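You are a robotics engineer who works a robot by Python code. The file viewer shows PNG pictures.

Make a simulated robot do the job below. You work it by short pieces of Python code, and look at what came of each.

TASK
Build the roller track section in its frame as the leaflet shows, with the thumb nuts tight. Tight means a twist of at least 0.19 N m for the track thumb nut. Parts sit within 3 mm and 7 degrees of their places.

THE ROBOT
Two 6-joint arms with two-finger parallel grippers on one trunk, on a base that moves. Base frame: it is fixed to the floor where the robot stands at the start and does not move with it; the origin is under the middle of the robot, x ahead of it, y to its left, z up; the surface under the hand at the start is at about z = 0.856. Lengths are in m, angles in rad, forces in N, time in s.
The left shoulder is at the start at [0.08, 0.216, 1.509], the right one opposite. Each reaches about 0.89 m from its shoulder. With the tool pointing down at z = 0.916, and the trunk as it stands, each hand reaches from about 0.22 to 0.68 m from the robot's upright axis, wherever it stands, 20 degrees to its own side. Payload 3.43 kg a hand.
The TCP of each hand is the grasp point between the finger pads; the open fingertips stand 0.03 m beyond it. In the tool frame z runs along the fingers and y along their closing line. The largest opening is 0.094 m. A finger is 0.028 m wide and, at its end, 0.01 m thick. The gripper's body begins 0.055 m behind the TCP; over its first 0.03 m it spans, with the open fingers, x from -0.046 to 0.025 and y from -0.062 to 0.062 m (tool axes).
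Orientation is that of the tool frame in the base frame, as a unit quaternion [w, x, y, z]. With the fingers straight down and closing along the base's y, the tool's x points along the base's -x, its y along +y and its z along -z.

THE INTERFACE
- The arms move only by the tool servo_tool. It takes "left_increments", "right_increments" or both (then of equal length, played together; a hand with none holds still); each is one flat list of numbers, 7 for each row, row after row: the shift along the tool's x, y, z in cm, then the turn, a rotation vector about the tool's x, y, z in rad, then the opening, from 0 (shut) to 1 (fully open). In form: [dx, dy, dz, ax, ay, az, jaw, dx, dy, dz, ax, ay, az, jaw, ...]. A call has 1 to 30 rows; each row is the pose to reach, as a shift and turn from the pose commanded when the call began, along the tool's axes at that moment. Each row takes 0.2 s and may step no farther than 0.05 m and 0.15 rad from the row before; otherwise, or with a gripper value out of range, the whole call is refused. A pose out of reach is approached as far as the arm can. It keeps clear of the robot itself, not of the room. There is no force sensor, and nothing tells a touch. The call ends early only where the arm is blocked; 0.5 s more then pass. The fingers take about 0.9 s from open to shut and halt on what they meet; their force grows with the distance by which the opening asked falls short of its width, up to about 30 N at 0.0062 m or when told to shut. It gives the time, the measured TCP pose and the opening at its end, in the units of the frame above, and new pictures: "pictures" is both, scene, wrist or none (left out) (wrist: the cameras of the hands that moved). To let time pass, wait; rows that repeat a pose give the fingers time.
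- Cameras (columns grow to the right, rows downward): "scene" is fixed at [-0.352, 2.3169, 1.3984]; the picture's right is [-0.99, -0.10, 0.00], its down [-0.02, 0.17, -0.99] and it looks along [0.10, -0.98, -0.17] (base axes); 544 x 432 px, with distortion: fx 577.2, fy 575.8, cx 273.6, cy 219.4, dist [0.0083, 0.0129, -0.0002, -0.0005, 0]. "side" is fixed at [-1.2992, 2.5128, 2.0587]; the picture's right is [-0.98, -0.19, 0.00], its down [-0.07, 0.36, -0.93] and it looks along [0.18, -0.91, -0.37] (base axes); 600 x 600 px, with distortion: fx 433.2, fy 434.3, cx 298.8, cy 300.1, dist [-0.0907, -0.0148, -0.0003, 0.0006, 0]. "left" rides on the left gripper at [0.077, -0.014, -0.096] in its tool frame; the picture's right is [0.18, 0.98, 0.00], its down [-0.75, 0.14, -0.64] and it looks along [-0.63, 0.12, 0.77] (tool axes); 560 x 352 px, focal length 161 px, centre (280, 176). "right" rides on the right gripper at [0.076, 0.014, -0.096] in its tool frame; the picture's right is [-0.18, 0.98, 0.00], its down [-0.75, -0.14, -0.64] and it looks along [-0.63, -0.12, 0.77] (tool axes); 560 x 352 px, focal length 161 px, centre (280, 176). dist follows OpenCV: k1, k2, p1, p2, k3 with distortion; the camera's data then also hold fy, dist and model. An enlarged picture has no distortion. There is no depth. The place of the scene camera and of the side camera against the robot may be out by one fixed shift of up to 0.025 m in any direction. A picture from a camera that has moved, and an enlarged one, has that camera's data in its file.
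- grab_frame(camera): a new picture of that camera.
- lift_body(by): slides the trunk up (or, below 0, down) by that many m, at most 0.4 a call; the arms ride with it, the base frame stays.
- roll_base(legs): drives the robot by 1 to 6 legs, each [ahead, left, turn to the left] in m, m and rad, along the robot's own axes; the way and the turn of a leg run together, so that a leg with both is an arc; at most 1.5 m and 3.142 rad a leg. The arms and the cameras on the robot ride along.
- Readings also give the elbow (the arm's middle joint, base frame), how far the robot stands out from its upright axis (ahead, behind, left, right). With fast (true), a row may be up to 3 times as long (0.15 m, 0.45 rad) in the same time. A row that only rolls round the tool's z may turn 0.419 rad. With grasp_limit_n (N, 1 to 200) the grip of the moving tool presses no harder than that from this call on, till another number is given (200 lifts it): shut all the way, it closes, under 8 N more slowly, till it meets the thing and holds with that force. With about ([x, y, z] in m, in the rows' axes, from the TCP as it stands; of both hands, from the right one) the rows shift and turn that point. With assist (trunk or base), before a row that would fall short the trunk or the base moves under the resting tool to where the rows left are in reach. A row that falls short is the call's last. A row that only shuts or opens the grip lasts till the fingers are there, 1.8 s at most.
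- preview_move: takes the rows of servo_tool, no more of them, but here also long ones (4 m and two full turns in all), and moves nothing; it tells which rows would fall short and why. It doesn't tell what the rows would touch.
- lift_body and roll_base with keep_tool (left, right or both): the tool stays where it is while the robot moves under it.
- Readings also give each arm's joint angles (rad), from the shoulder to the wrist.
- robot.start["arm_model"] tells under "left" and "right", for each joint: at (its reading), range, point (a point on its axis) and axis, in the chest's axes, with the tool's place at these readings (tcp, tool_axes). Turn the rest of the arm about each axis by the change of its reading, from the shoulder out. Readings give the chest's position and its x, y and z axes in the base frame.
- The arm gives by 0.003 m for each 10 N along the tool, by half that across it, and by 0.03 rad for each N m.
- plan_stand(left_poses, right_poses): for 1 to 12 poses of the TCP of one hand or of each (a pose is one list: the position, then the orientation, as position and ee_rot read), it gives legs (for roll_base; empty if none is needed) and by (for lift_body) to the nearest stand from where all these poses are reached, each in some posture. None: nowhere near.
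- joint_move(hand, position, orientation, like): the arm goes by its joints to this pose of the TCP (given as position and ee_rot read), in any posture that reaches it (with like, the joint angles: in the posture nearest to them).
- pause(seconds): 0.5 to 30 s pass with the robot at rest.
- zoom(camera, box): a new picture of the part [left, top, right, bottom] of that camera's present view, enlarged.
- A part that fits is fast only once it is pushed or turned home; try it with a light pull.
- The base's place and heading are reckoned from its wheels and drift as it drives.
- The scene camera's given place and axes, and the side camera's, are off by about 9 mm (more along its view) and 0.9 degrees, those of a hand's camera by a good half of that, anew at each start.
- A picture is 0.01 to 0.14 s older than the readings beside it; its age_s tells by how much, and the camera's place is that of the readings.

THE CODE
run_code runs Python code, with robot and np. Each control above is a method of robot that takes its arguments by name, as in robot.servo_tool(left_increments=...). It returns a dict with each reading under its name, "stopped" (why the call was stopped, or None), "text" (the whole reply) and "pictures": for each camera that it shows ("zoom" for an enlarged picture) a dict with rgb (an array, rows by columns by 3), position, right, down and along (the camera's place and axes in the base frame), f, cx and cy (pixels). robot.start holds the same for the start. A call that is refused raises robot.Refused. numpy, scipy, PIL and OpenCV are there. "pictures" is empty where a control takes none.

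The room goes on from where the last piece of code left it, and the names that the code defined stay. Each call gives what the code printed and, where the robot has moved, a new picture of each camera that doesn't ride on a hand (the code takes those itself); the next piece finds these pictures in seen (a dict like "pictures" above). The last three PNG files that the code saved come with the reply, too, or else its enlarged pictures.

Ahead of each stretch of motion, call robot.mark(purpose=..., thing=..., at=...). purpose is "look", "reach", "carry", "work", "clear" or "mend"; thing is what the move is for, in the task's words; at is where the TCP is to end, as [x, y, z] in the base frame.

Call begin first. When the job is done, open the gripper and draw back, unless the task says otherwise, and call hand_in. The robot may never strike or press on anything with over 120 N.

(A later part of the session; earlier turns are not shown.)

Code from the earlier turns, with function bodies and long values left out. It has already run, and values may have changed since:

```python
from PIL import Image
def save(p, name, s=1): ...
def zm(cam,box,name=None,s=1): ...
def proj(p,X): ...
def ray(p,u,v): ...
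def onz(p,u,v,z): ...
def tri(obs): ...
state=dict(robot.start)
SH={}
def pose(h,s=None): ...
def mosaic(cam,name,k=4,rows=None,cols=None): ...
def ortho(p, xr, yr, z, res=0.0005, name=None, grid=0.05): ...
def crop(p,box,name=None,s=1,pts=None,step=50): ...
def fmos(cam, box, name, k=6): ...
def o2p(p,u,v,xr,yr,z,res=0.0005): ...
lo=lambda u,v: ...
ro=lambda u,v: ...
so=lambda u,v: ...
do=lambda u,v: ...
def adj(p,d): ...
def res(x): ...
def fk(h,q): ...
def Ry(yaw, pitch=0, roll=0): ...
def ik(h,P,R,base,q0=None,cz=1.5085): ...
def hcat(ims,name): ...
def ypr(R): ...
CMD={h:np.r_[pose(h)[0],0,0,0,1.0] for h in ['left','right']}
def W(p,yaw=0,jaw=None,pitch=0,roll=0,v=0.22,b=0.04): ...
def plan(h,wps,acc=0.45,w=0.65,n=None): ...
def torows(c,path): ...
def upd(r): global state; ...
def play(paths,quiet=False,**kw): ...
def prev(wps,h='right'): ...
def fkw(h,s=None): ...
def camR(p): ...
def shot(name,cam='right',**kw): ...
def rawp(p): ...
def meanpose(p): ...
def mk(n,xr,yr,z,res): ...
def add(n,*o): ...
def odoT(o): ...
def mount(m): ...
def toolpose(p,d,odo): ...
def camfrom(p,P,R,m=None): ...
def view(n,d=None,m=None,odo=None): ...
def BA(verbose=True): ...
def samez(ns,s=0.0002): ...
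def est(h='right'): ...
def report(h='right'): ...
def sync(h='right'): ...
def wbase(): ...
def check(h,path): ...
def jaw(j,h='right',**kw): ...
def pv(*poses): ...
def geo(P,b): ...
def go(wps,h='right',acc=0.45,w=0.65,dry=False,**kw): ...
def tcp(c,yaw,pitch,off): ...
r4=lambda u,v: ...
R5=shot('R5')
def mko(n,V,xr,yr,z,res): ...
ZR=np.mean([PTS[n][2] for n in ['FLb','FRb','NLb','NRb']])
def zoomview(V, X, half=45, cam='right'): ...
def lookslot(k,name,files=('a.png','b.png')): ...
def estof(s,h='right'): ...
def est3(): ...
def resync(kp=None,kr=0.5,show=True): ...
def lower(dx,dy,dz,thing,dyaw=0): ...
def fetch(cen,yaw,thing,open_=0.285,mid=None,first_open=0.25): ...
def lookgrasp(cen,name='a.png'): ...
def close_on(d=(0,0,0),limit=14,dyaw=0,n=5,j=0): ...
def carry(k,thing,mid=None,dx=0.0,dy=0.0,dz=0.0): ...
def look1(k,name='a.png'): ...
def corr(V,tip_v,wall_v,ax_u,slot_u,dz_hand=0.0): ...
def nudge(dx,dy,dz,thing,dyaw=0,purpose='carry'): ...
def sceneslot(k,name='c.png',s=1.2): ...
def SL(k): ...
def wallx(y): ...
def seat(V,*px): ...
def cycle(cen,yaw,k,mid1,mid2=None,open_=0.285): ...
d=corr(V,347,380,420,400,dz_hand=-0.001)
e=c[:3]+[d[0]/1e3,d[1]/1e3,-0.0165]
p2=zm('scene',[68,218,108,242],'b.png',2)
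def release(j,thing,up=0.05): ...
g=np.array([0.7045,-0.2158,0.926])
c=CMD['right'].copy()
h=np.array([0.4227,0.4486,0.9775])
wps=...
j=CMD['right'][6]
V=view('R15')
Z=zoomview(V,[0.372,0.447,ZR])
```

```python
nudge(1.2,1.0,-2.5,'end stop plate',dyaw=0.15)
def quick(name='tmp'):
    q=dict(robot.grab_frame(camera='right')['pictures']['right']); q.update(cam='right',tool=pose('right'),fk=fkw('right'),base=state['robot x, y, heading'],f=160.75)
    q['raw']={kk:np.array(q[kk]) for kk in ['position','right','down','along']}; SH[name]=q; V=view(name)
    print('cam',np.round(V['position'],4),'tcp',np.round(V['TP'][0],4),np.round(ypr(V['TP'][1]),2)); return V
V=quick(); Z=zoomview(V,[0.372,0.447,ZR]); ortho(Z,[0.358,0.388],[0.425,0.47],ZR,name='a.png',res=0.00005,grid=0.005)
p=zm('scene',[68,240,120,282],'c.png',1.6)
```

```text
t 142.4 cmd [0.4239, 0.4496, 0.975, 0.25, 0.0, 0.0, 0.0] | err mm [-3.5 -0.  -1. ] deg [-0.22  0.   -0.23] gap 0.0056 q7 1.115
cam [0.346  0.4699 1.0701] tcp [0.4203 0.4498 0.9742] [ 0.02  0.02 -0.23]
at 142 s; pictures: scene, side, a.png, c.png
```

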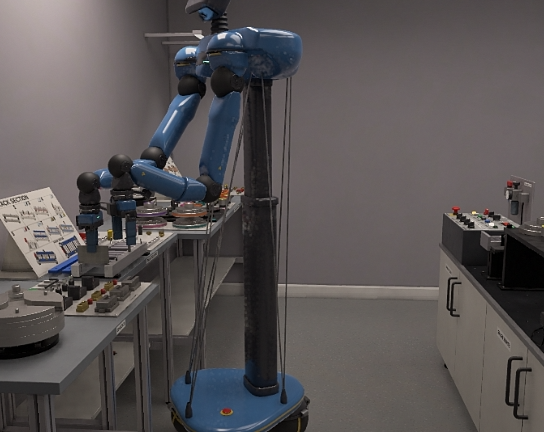

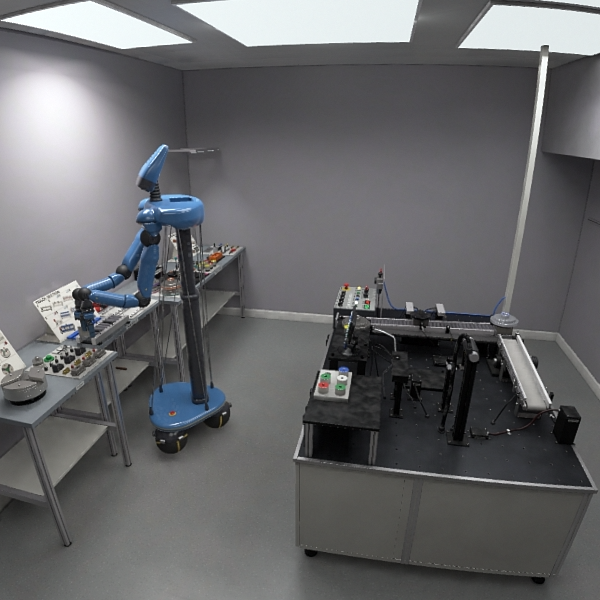

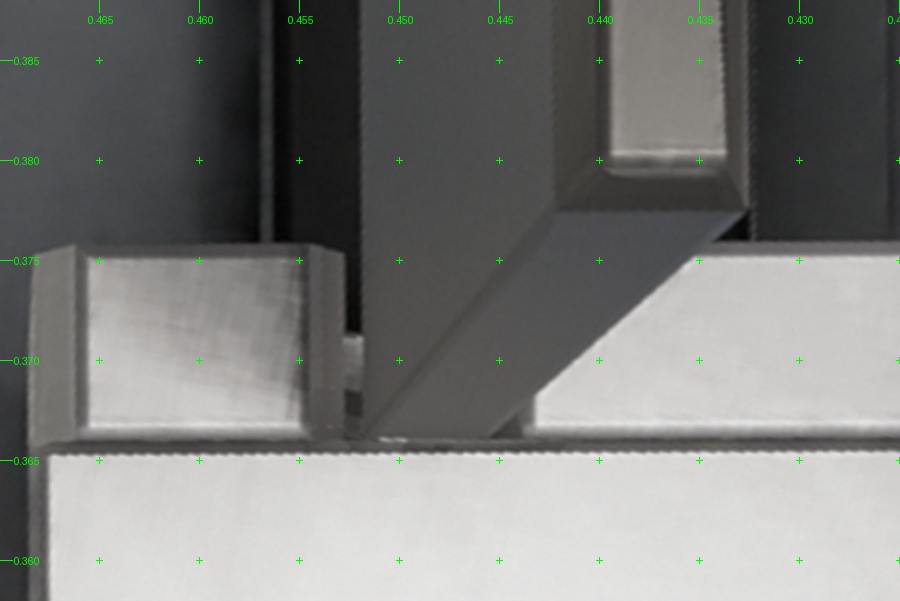

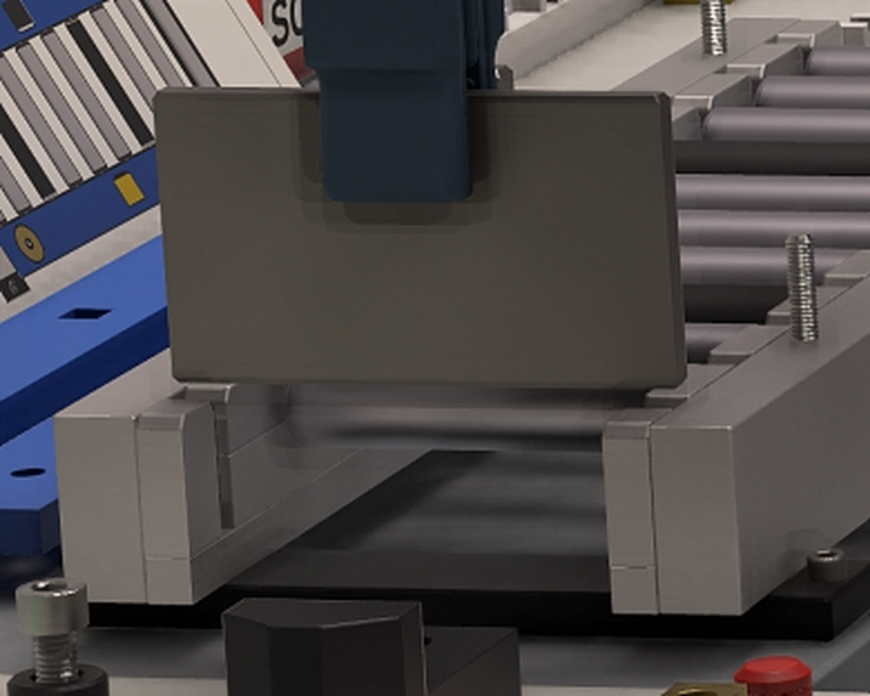

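```python
c=CMD['right'].copy(); z0=V['TP'][0][2]
robot.mark(purpose='carry',thing='end stop plate',at=(c[:3]+[0.0012,-0.0003,-0.034]).tolist())
go([W(c[:3]+[0.0012,-0.0003,-0.001],c[3],0,v=0.012,b=0.001),W(c[:3]+[0.0012,-0.0003,-0.011],c[3],0,v=0.025)])
V=quick(); print((z0-V['TP'][0][2])*1e3)
Z=zoomview(V,[0.372,0.447,ZR]); ortho(Z,[0.358,0.388],[0.425,0.47],ZR,name='a.png',res=0.00005,grid=0.005)
p=zm('scene',[68,240,120,282],'c.png',1.6)
```

```text
t 143.2 cmd [0.4251, 0.4493, 0.964, 0.25, 0.0, 0.0, 0.0] | err mm [-2.7 -0.5 -1.9] deg [-0.02 -0.29 -0.13] gap 0.0056 q7 1.105
cam [0.3485 0.4685 1.0589] tcp [0.4224 0.4489 0.9626] [ 0.22 -0.27 -0.12]
11.659949682870096
at 143 s; pictures: scene, side, a.png, c.png
```

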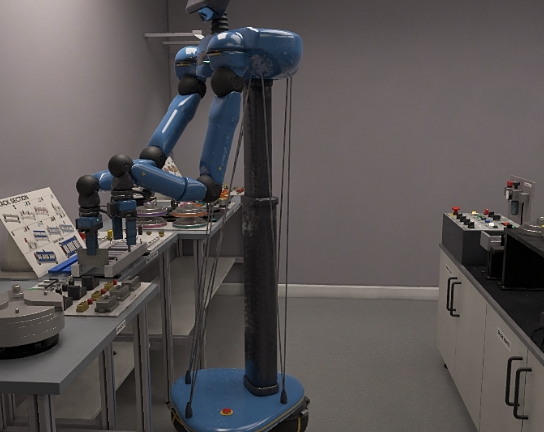

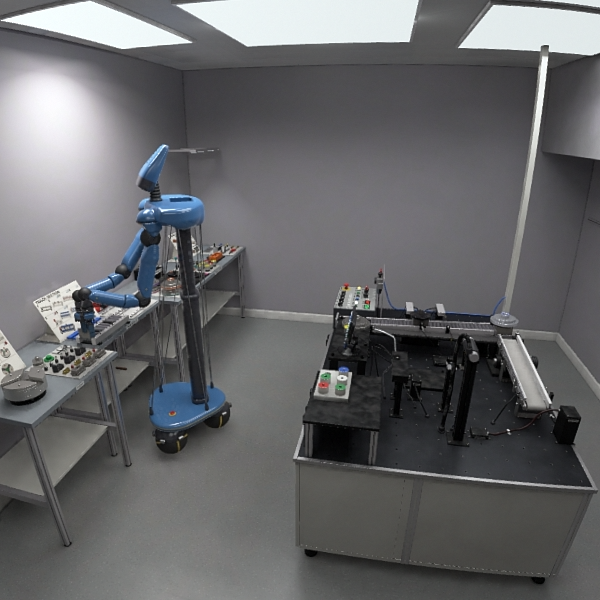

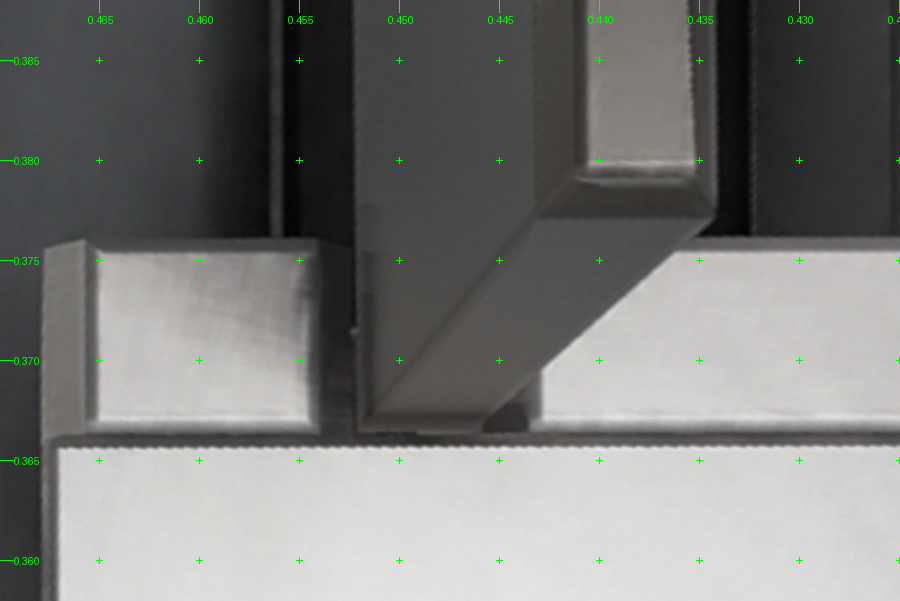

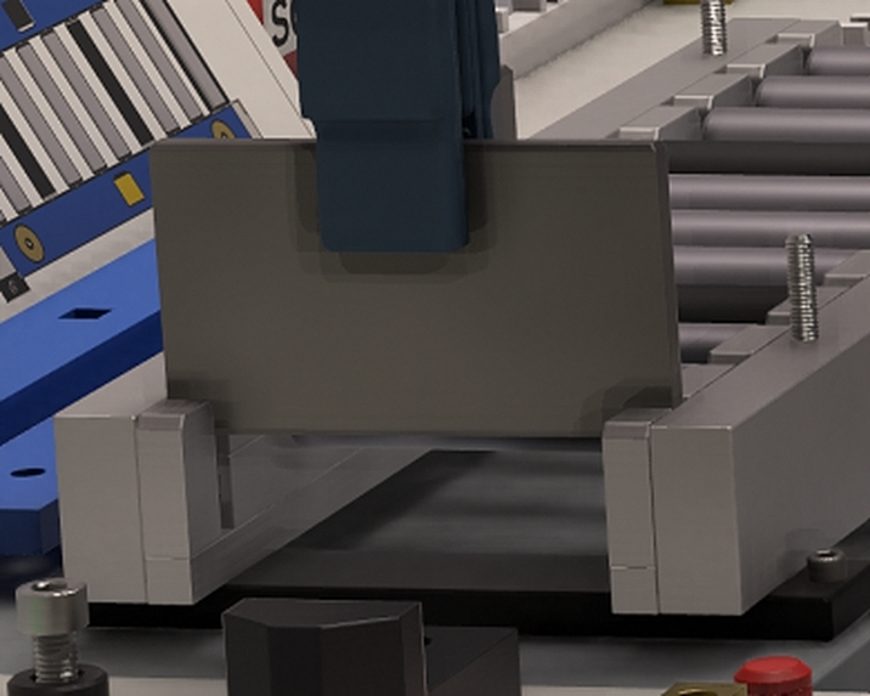

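```python
c=CMD['right'].copy(); z0=V['TP'][0][2]
robot.mark(purpose='carry',thing='end stop plate',at=(c[:3]+[0,0,-0.0235]).tolist())
go([W(c[:3]+[0,0,-0.0235],c[3],0,v=0.035)])
V=quick(); print((z0-V['TP'][0][2])*1e3)
p=zm('scene',[68,240,120,282],'c.png',1.6)
ims=[]
for n in ['R0','R1']:
    ortho(view(n),[0.46,0.58],[-0.32,-0.23],0.881,name='a.png',res=0.00016,grid=0.01); ims.append(Image.open('a.png').copy())
hcat(ims,'a.png')
crop(R5,[0,820,260,1056],'b.png',3.5)
```

```text
t 144.4 cmd [0.4251, 0.4493, 0.9405, 0.25, 0.0, 0.0, 0.0] | err mm [-3.4  0.2  0.7] deg [ 0.14  0.14 -0.02] gap 0.0056 q7 1.107
cam [0.3473 0.4686 1.0373] tcp [0.422  0.4493 0.9415] [ 0.34  0.14 -0.01]
21.065096019291186
at 144 s; pictures: scene, side, c.png, a.png, b.png
```

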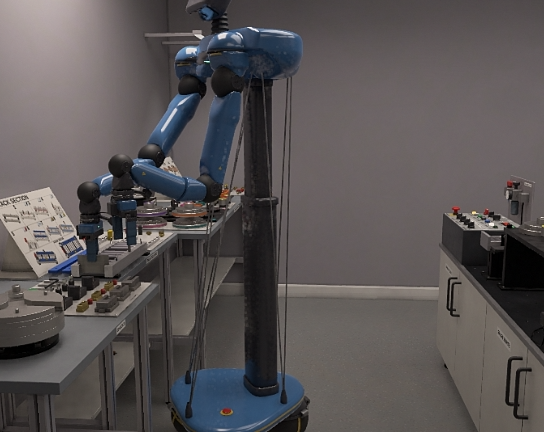

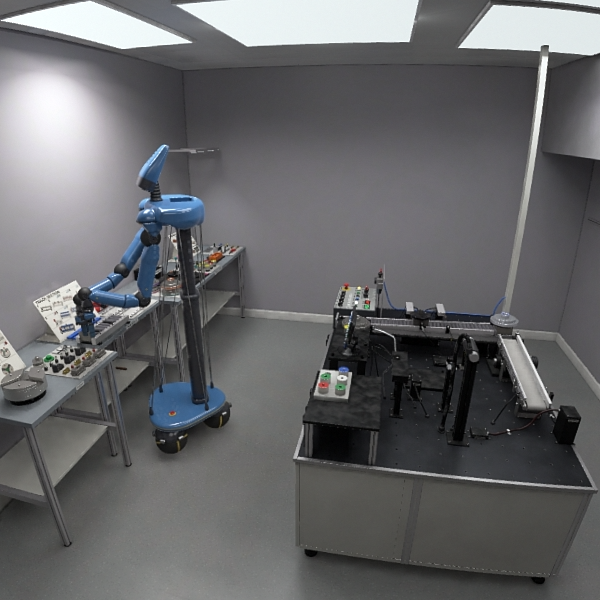

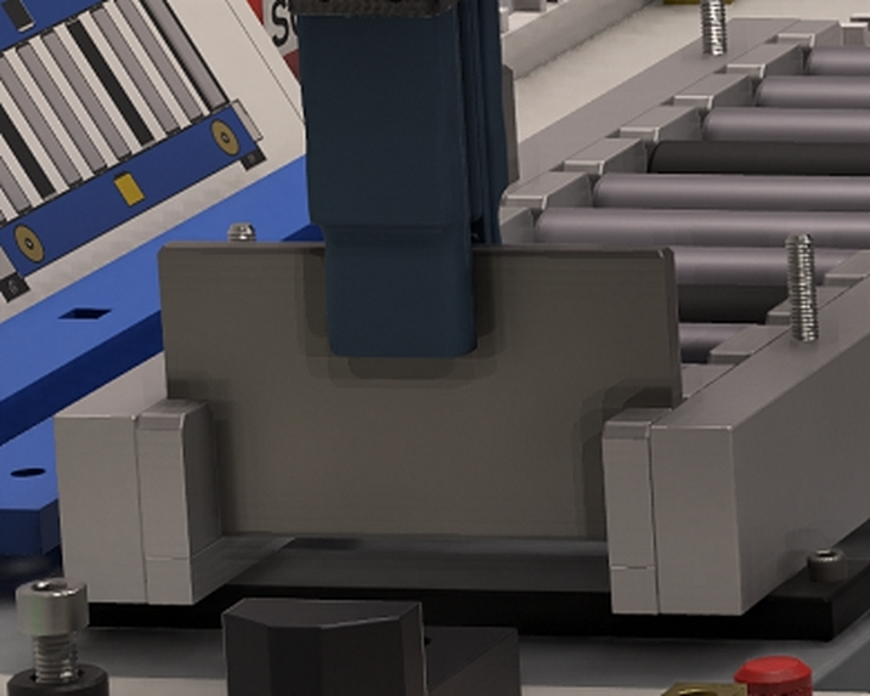

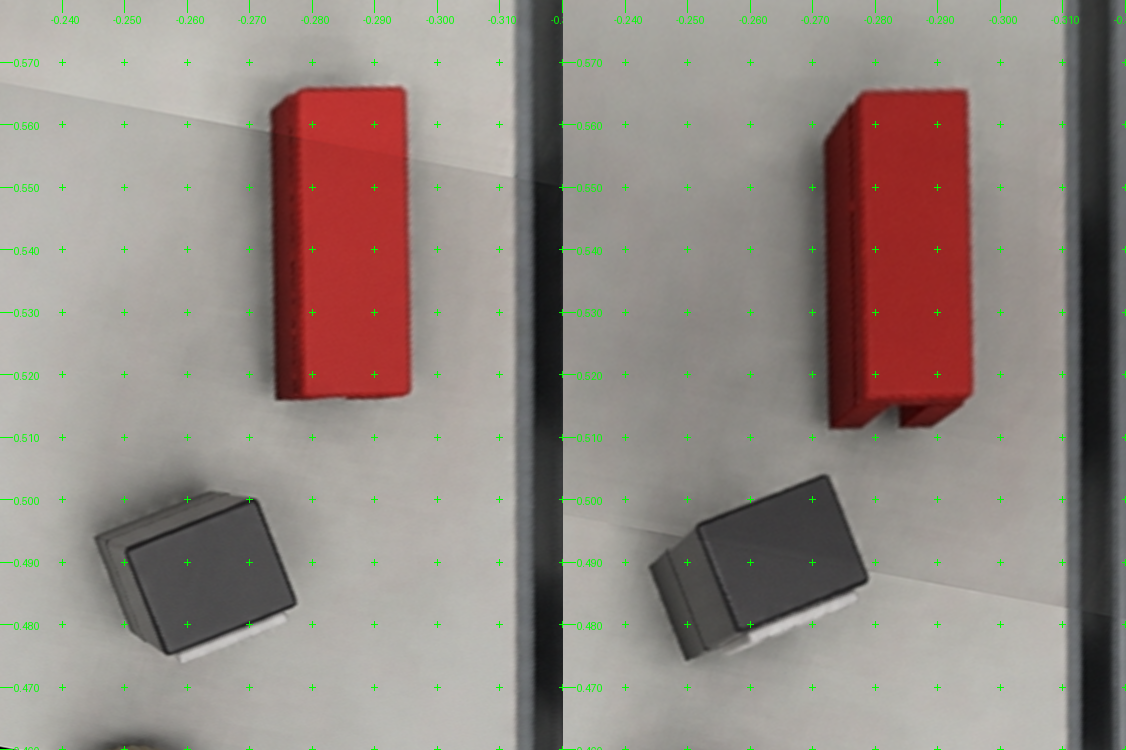

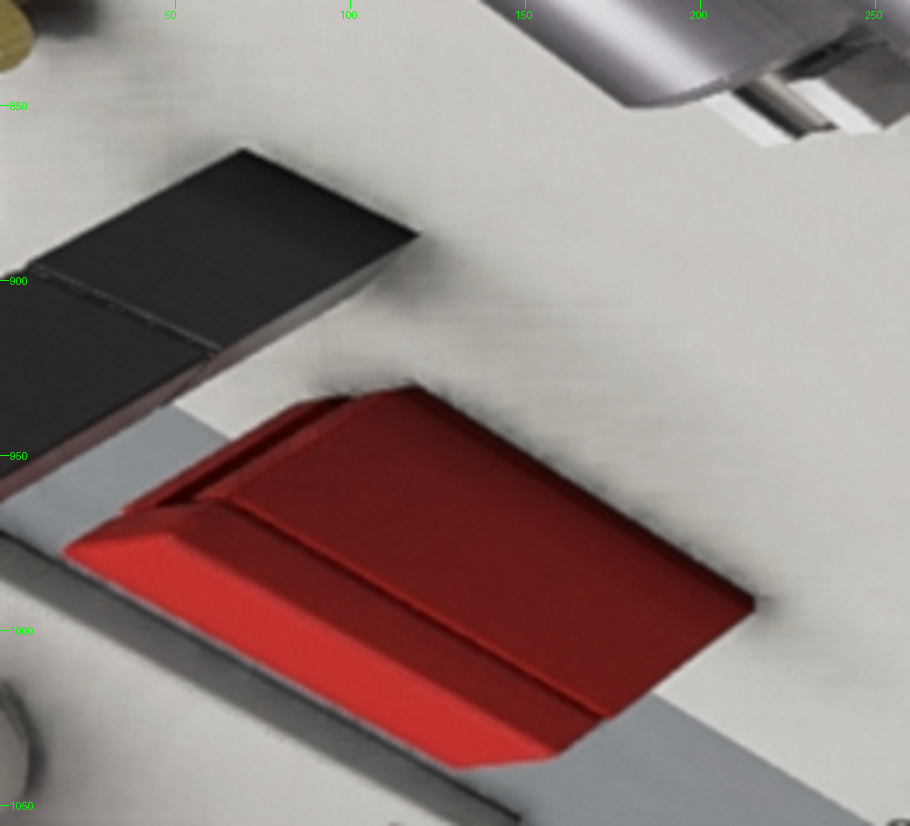

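```python
c=release(0.2,'end stop plate')
g=np.array([0.5412,-0.2865,0.8905])
wps=[W([c[0],c[1],0.985],c[3],0.2,v=0.12,b=0.018),W([0.49,0.05,0.98],0,0.33,b=0.08),W(g+[0,0,0.07],0.9,0.33,b=0.025),W(g+[0,0,0.012],0.9,0.33,v=0.1,b=0.005),W(g,0.9,0.33,v=0.035)]
robot.mark(purpose='reach',thing='red bumper',at=g.tolist())
go(wps)
R16=shot('R16'); V=view('R16'); print(V['TP'][0],ypr(V['TP'][1]),V['position'])
ortho(V,[0.46,0.58],[-0.33,-0.23],0.881,name='a.png',res=0.00013,grid=0.01)
p=zm('scene',[68,240,120,282],'c.png',1.3)
```

```text
t 145.4 cmd [0.4251, 0.4493, 0.9405, 0.25, 0.0, 0.0, 0.2] | err mm [-3.5 -0.8 -1.6] deg [ 0.16  0.11 -0.05] gap 0.0186 q7 1.105
resync [-3.  -0.6 -1.7] [ 0.13  0.13 -0.08]
t 150.9 cmd [0.5412, -0.2865, 0.8905, 0.9, 0.0, 0.0, 0.33] | err mm [-1.4 -0.2  1.8] deg [-0.29 -0.24  0.02] gap 0.0306 q7 -0.588
[ 0.53952541 -0.28706637  0.89232216] [ 0.57472948 -0.18804163  0.02618158] [ 0.46535141 -0.26813819  0.9885663 ]
at 151 s; pictures: scene, side, a.png, c.png
```

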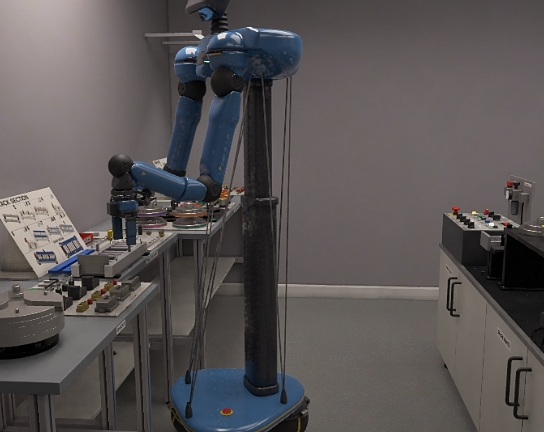

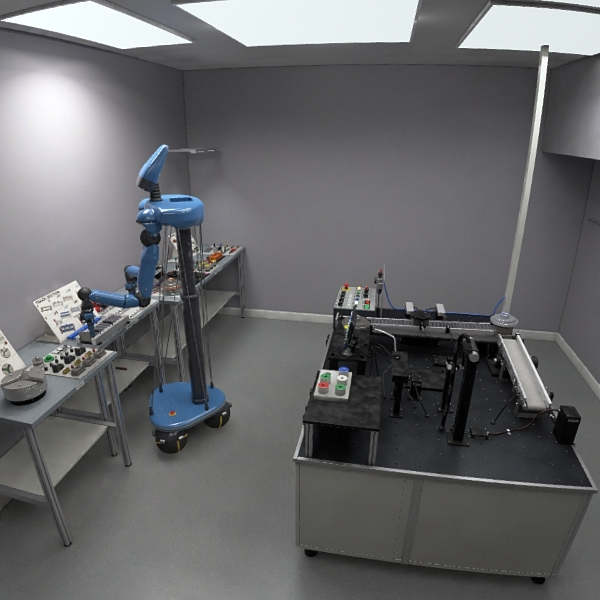

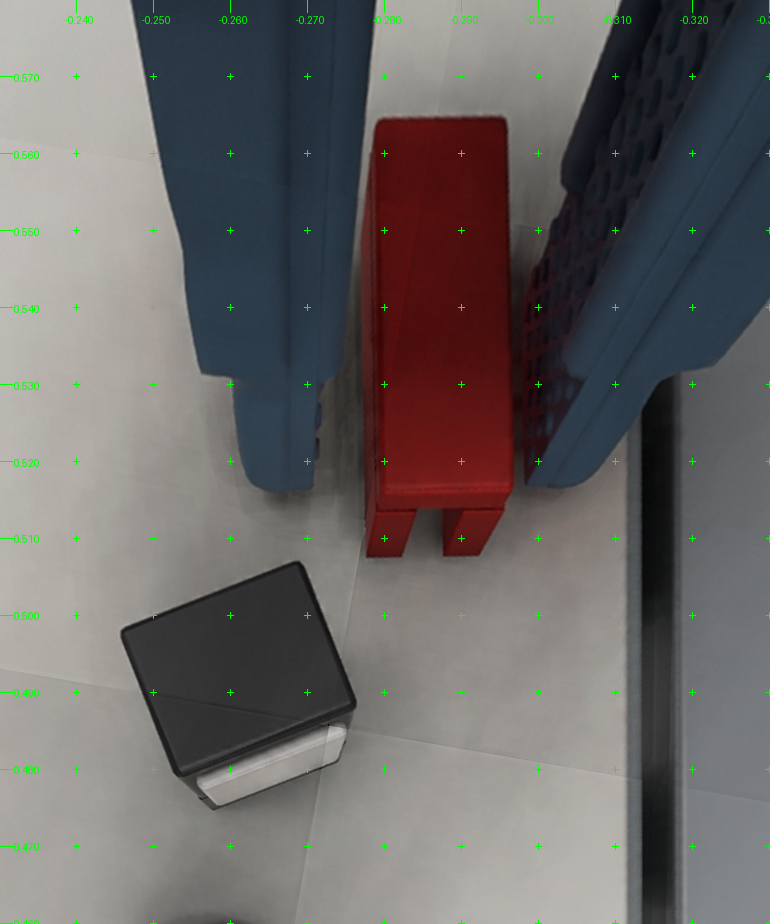

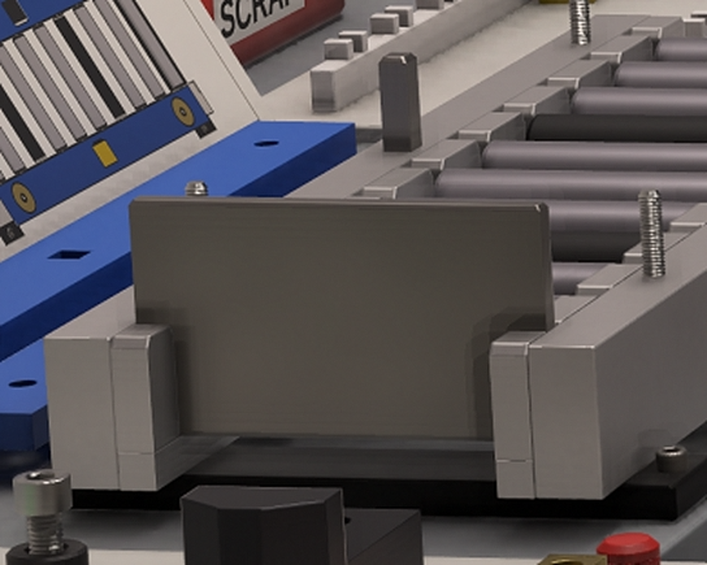

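```python
resync(kp=1,kr=0.5); c=CMD['right'].copy()
h=np.array([0.4178,0.4488,0.9745])
wps=[W(c[:3]+[0,0,0.075],c[3],0,v=0.15,b=0.025),W([0.49,0.05,0.99],0,0,b=0.08),W([0.422,0.43,0.995],0.25,0,b=0.015),W(h+[0,0,0.008],0.25,0,v=0.07,b=0.004),W(h,0.25,0,v=0.025)]
j=CMD['right'][6]; CMD['right'][6]=0; go(wps,dry=True); CMD['right'][6]=j
close_on([0,-0.0005,0],limit=200)
assert 0.015<state['right_finger_gap']<0.02
robot.mark(purpose='carry',thing='red bumper',at=h.tolist())
go(wps)
R17=shot('R17'); V=view('R17'); print(V['TP'][0],ypr(V['TP'][1]),V['position'])
Z=zoomview(V,[0.385,0.447,0.932]); ortho(Z,[0.36,0.41],[0.425,0.47],0.932,name='a.png',res=0.00005,grid=0.005)
p=zm('scene',[68,232,120,274],'c.png',1.6)
```

```text
resync [-1.7 -0.6  1.8] [-0.32 -0.19  0.02]
ok 25
t 151.9 cmd [0.5395, -0.2871, 0.8923, 0.738, -0.0961, 0.0119, 0.0] | err mm [ 0.4  0.2 -0.2] deg [ 0.41 -0.1  -0.02] gap 0.0173 q7 -0.597
t 157.3 cmd [0.4178, 0.4488, 0.9745, 0.25, 0.0, 0.0, 0.0] | err mm [-2.3  1.5 -1.1] deg [-0.02 -0.01 -0.26] gap 0.0173 q7 1.121
[0.41568218 0.45057649 0.97370412] [ 0.17364299  0.01612707 -0.22528081] [0.34129877 0.47044357 1.06959676]
at 157 s; pictures: scene, side, a.png, c.png
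```

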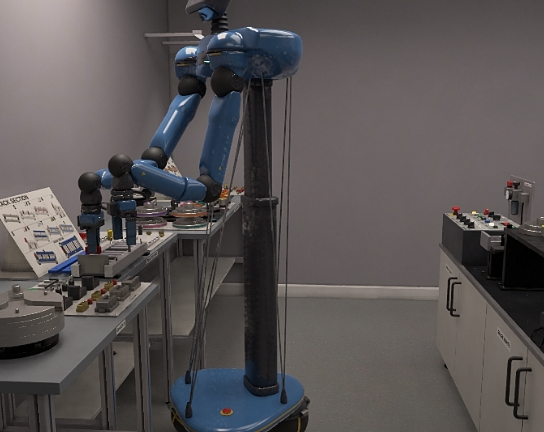

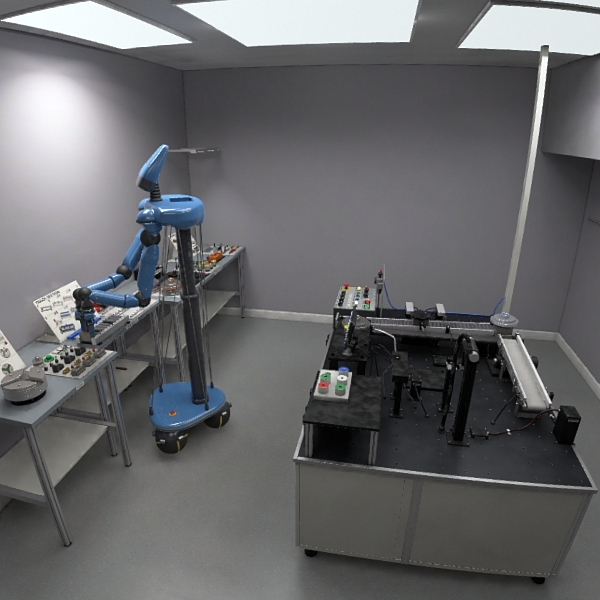

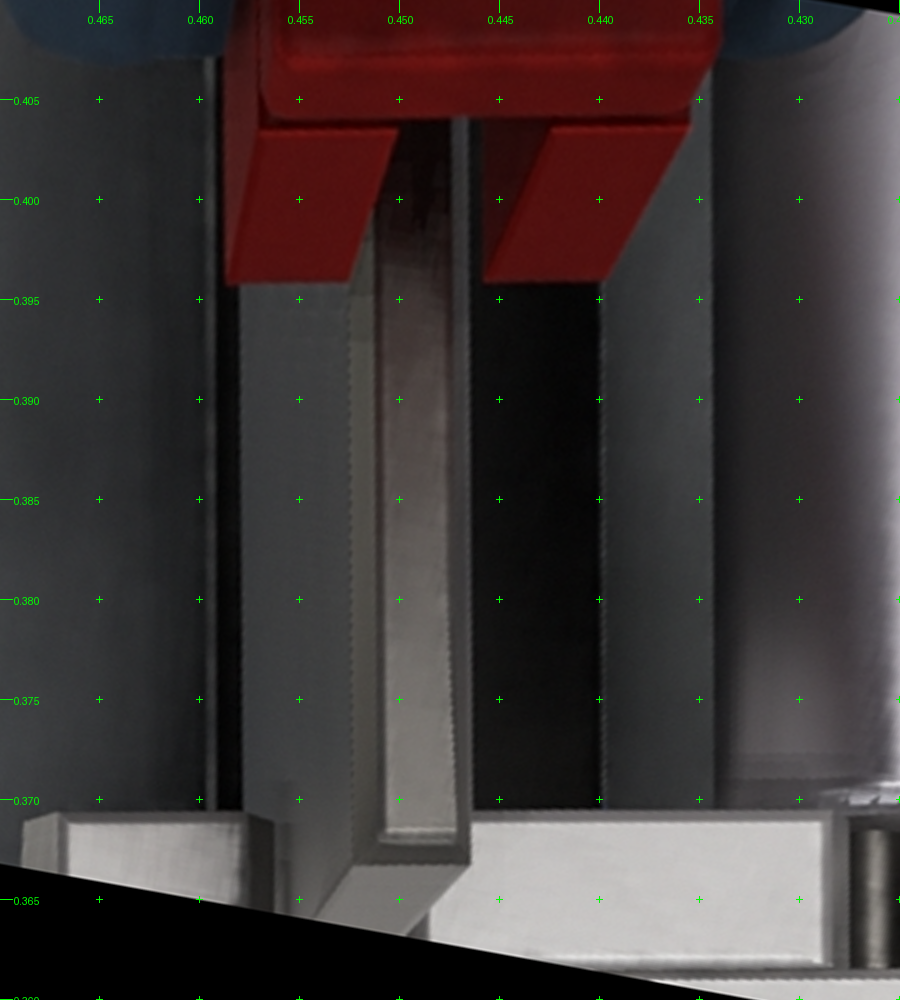

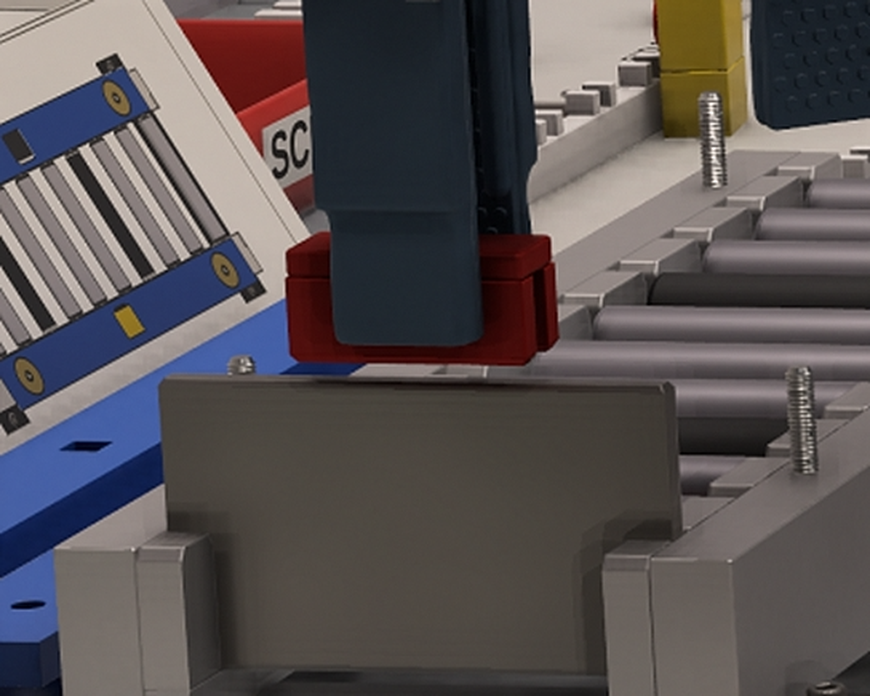

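```python
c=CMD['right'].copy(); z0=V['TP'][0][2]; d=np.array([0.0015,-0.0006,0])
robot.mark(purpose='carry',thing='red bumper',at=(c[:3]+d+[0,0,-0.012]).tolist())
go([W(c[:3]+d+[0,0,-0.002],c[3],0,v=0.015,b=0.001),W(c[:3]+d+[0,0,-0.012],c[3],0,v=0.02)])
V=quick(); print((z0-V['TP'][0][2])*1e3)
Z=zoomview(V,[0.385,0.447,0.932]); ortho(Z,[0.36,0.41],[0.425,0.47],0.932,name='a.png',res=0.00007,grid=0.005)
p=zm('scene',[68,232,120,274],'c.png',1.6)
```

```text
t 158.6 cmd [0.4193, 0.4482, 0.9625, 0.25, 0.0, 0.0, 0.0] | err mm [-1.3  1.9 -3.5] deg [-0.01  0.01 -0.22] gap 0.0173 q7 1.117
cam [0.3435 0.4696 1.0553] tcp [0.4179 0.4498 0.9594] [ 0.21  0.01 -0.23]
14.33459489010669
at 159 s; pictures: scene, side, a.png, c.png
```

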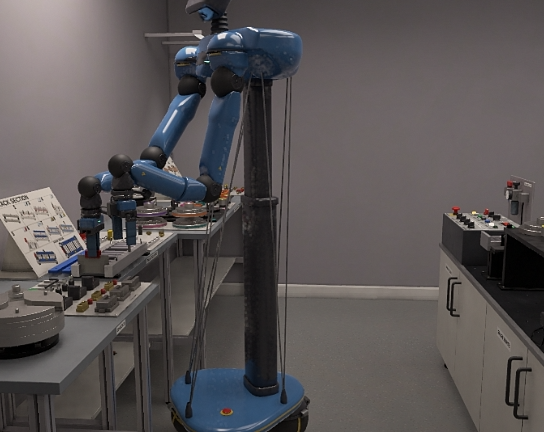

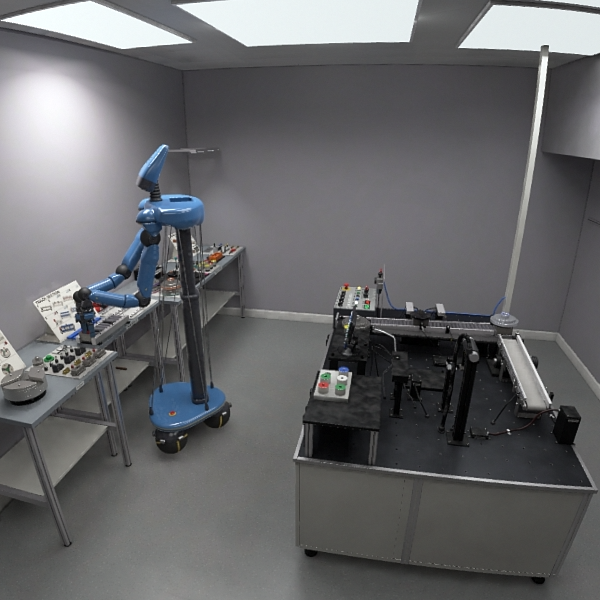

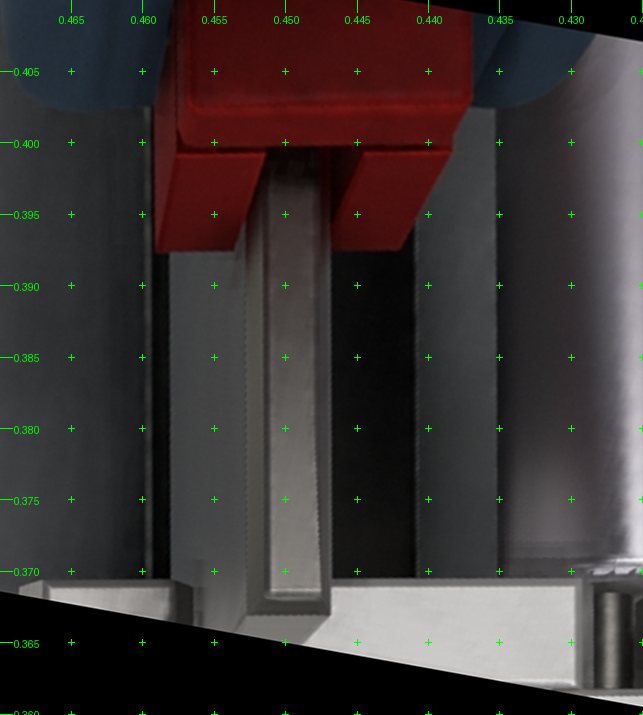

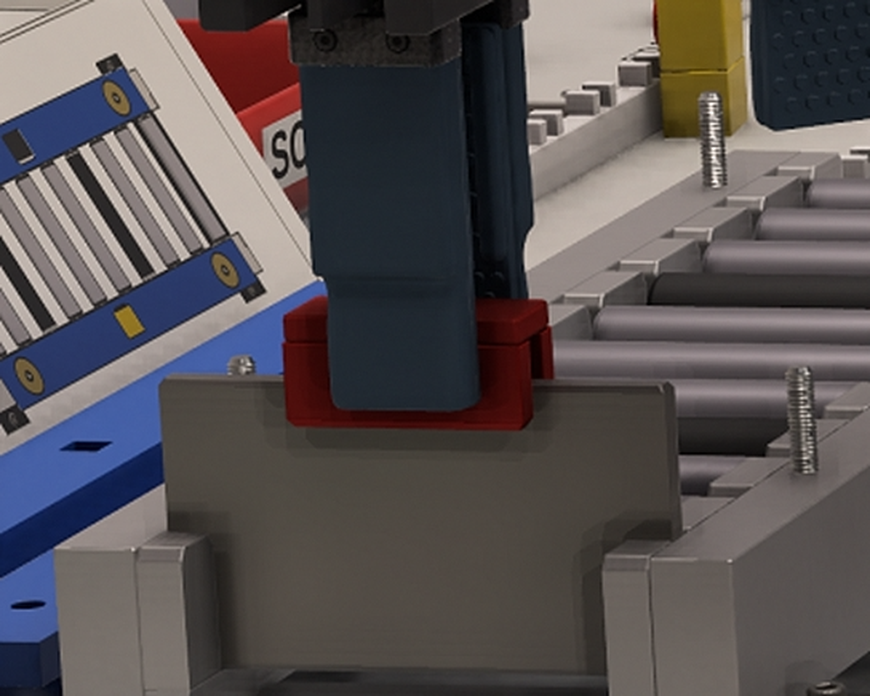

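```python
c=CMD['right'].copy(); z0=V['TP'][0][2]
robot.mark(purpose='work',thing='red bumper',at=(c[:3]+[0,0,-0.016]).tolist())
go([W(c[:3]+[0,0,-0.016],c[3],0,v=0.025)])
V=quick(); print((z0-V['TP'][0][2])*1e3)
Z=zoomview(V,[0.385,0.447,0.932]); ortho(Z,[0.36,0.41],[0.425,0.47],0.932,name='a.png',res=0.00007,grid=0.005)
p=zm('scene',[68,232,120,274],'c.png',1.6)
```

```text
t 159.6 cmd [0.4193, 0.4482, 0.9465, 0.25, 0.0, 0.0, 0.0] | err mm [-2.   0.4  3.3] deg [-0.09 -0.15  0.01] gap 0.0173 q7 1.114
cam [0.3431 0.4682 1.0463] tcp [0.4172 0.4487 0.9501] [ 0.13 -0.11  0.02]
9.241872936514572
at 160 s; pictures: scene, side, a.png, c.png
```

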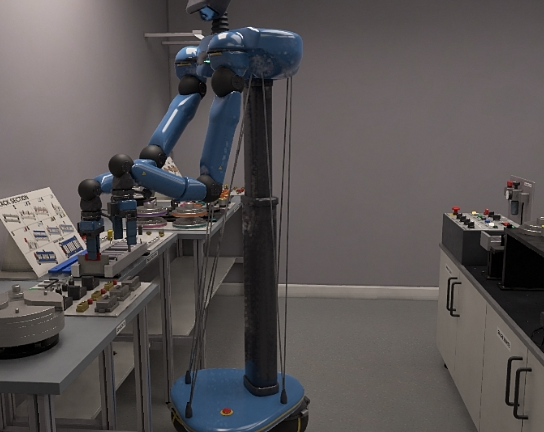

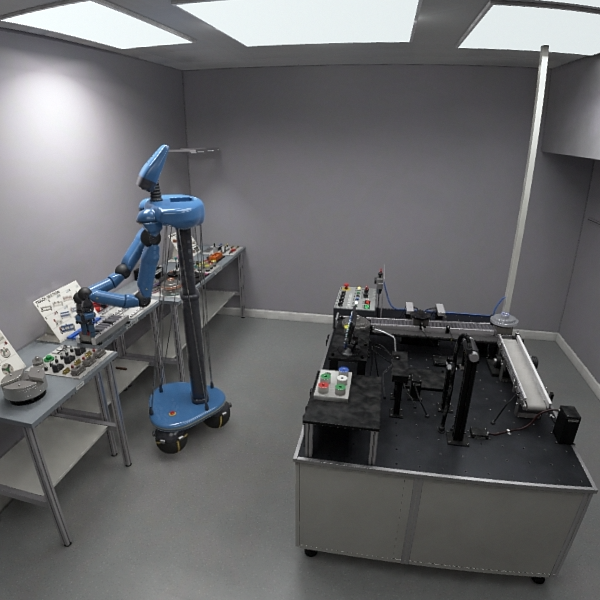

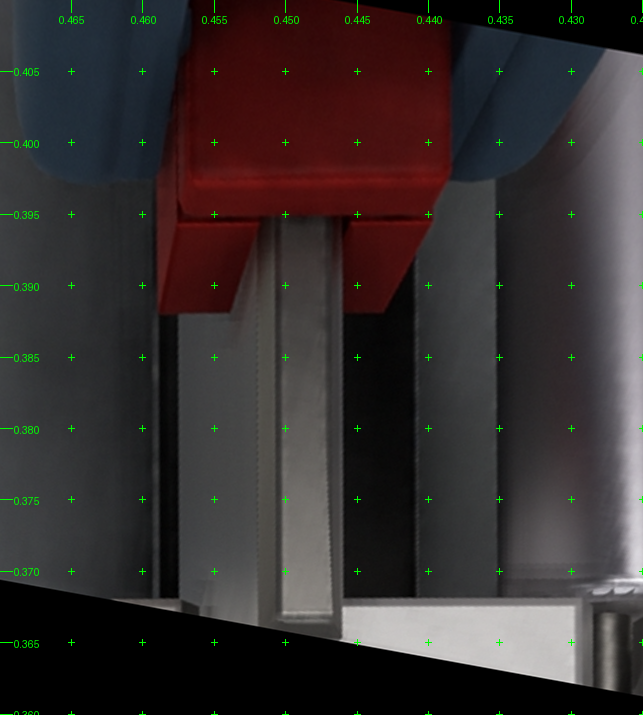

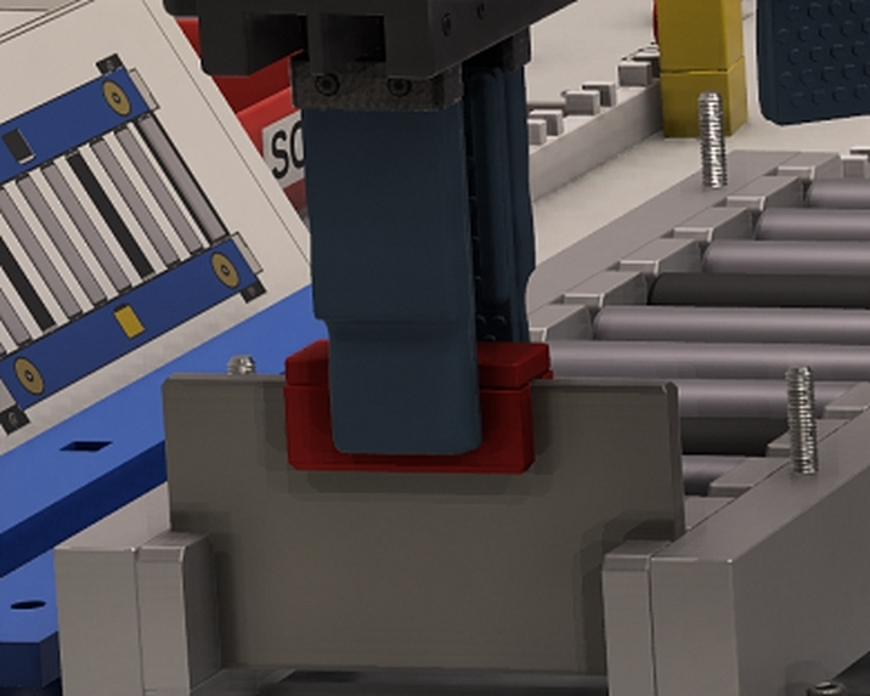

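```python
c=CMD['right'].copy(); z0=V['TP'][0][2]
pa=zm('scene',[68,232,120,274])
robot.mark(purpose='work',thing='red bumper',at=(c[:3]+[0,0,0.0095]).tolist())
go([W(c[:3]+[0,0,0.0095],c[3],0,v=0.025)])
V=quick(); print((z0-V['TP'][0][2])*1e3)
p=zm('scene',[68,232,120,274],'c.png',1.6)
```

```text
t 160.8 cmd [0.4193, 0.4482, 0.956, 0.25, 0.0, 0.0, 0.0] | err mm [-1.6 -0.7 -2.7] deg [-0.18  0.08 -0.13] gap 0.0173 q7 1.117
cam [0.343  0.4676 1.0493] tcp [0.4175 0.4477 0.9535] [ 0.08  0.1  -0.16]
-3.3959096677917966
at 161 s; pictures: scene, side, c.png
```

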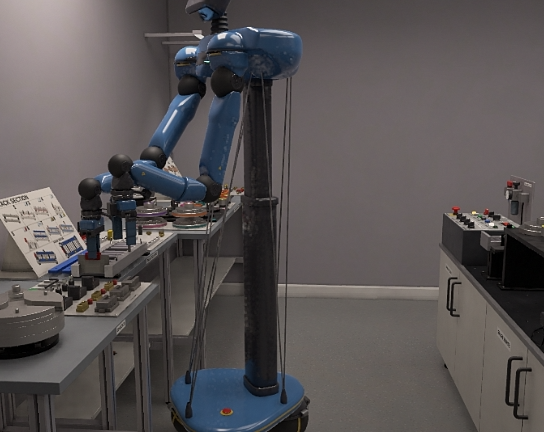

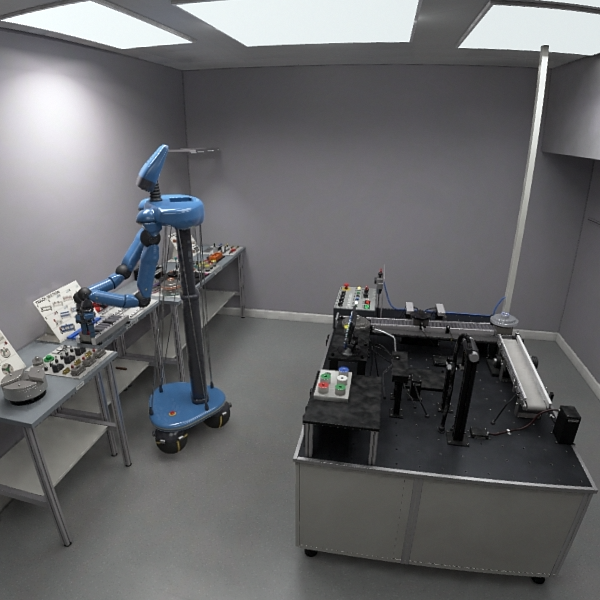

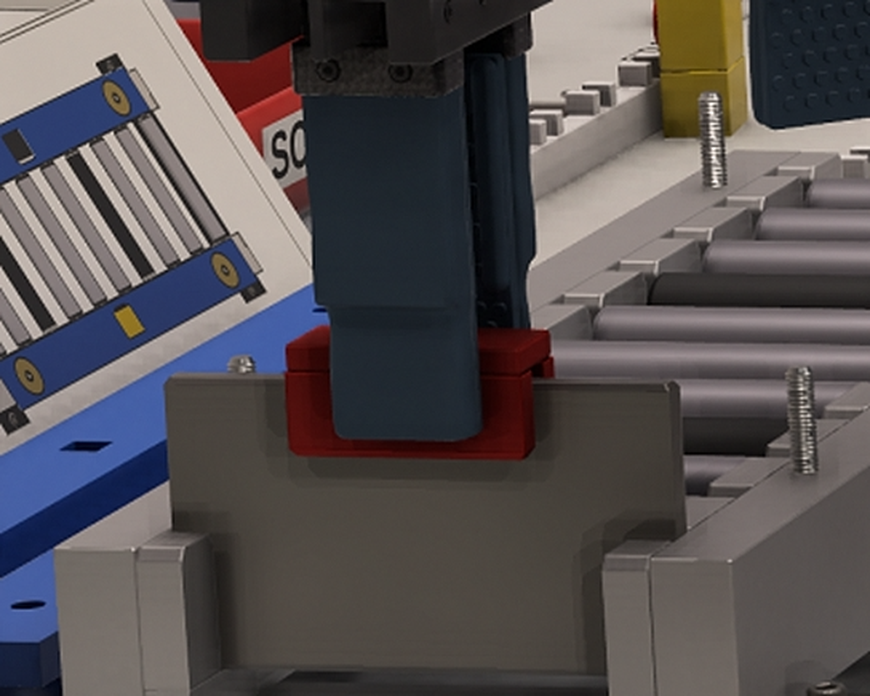

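```python
c=CMD['right'].copy(); z0=V['TP'][0][2]
robot.mark(purpose='work',thing='red bumper',at=(c[:3]+[0,0,-0.0034]).tolist())
go([W(c[:3]+[0,0.0005,-0.0155],c[3],0,v=0.025)])
V=quick(); print((z0-V['TP'][0][2])*1e3)
p=zm('scene',[78,240,108,264],'a.png',1.5)
c=CMD['right'].copy()
go([W(c[:3]+[0,0,0.0145],c[3],0,v=0.03)])
V=quick(); print((z0-V['TP'][0][2])*1e3)
p=zm('scene',[78,240,108,264],'b.png',1.5)
```

```text
t 162.0 cmd [0.4193, 0.4487, 0.9405, 0.25, 0.0, 0.0, 0.0] | err mm [-1.5  1.2  9.6] deg [-0.17  0.04 -0.23] gap 0.0173 q7 1.115
cam [0.3436 0.4696 1.0463] tcp [0.418  0.4497 0.9505] [ 0.1   0.04 -0.22]
3.0667304033495935
t 163.0 cmd [0.4193, 0.4487, 0.955, 0.25, 0.0, 0.0, 0.0] | err mm [-1.1  0.1 -3.5] deg [-0.19  0.04 -0.09] gap 0.0173 q7 1.117
cam [0.3434 0.4689 1.0475] tcp [0.4179 0.4492 0.9515] [ 0.06  0.05 -0.03]
1.9788542405471121
at 163 s; pictures: scene, side, a.png, b.png
```

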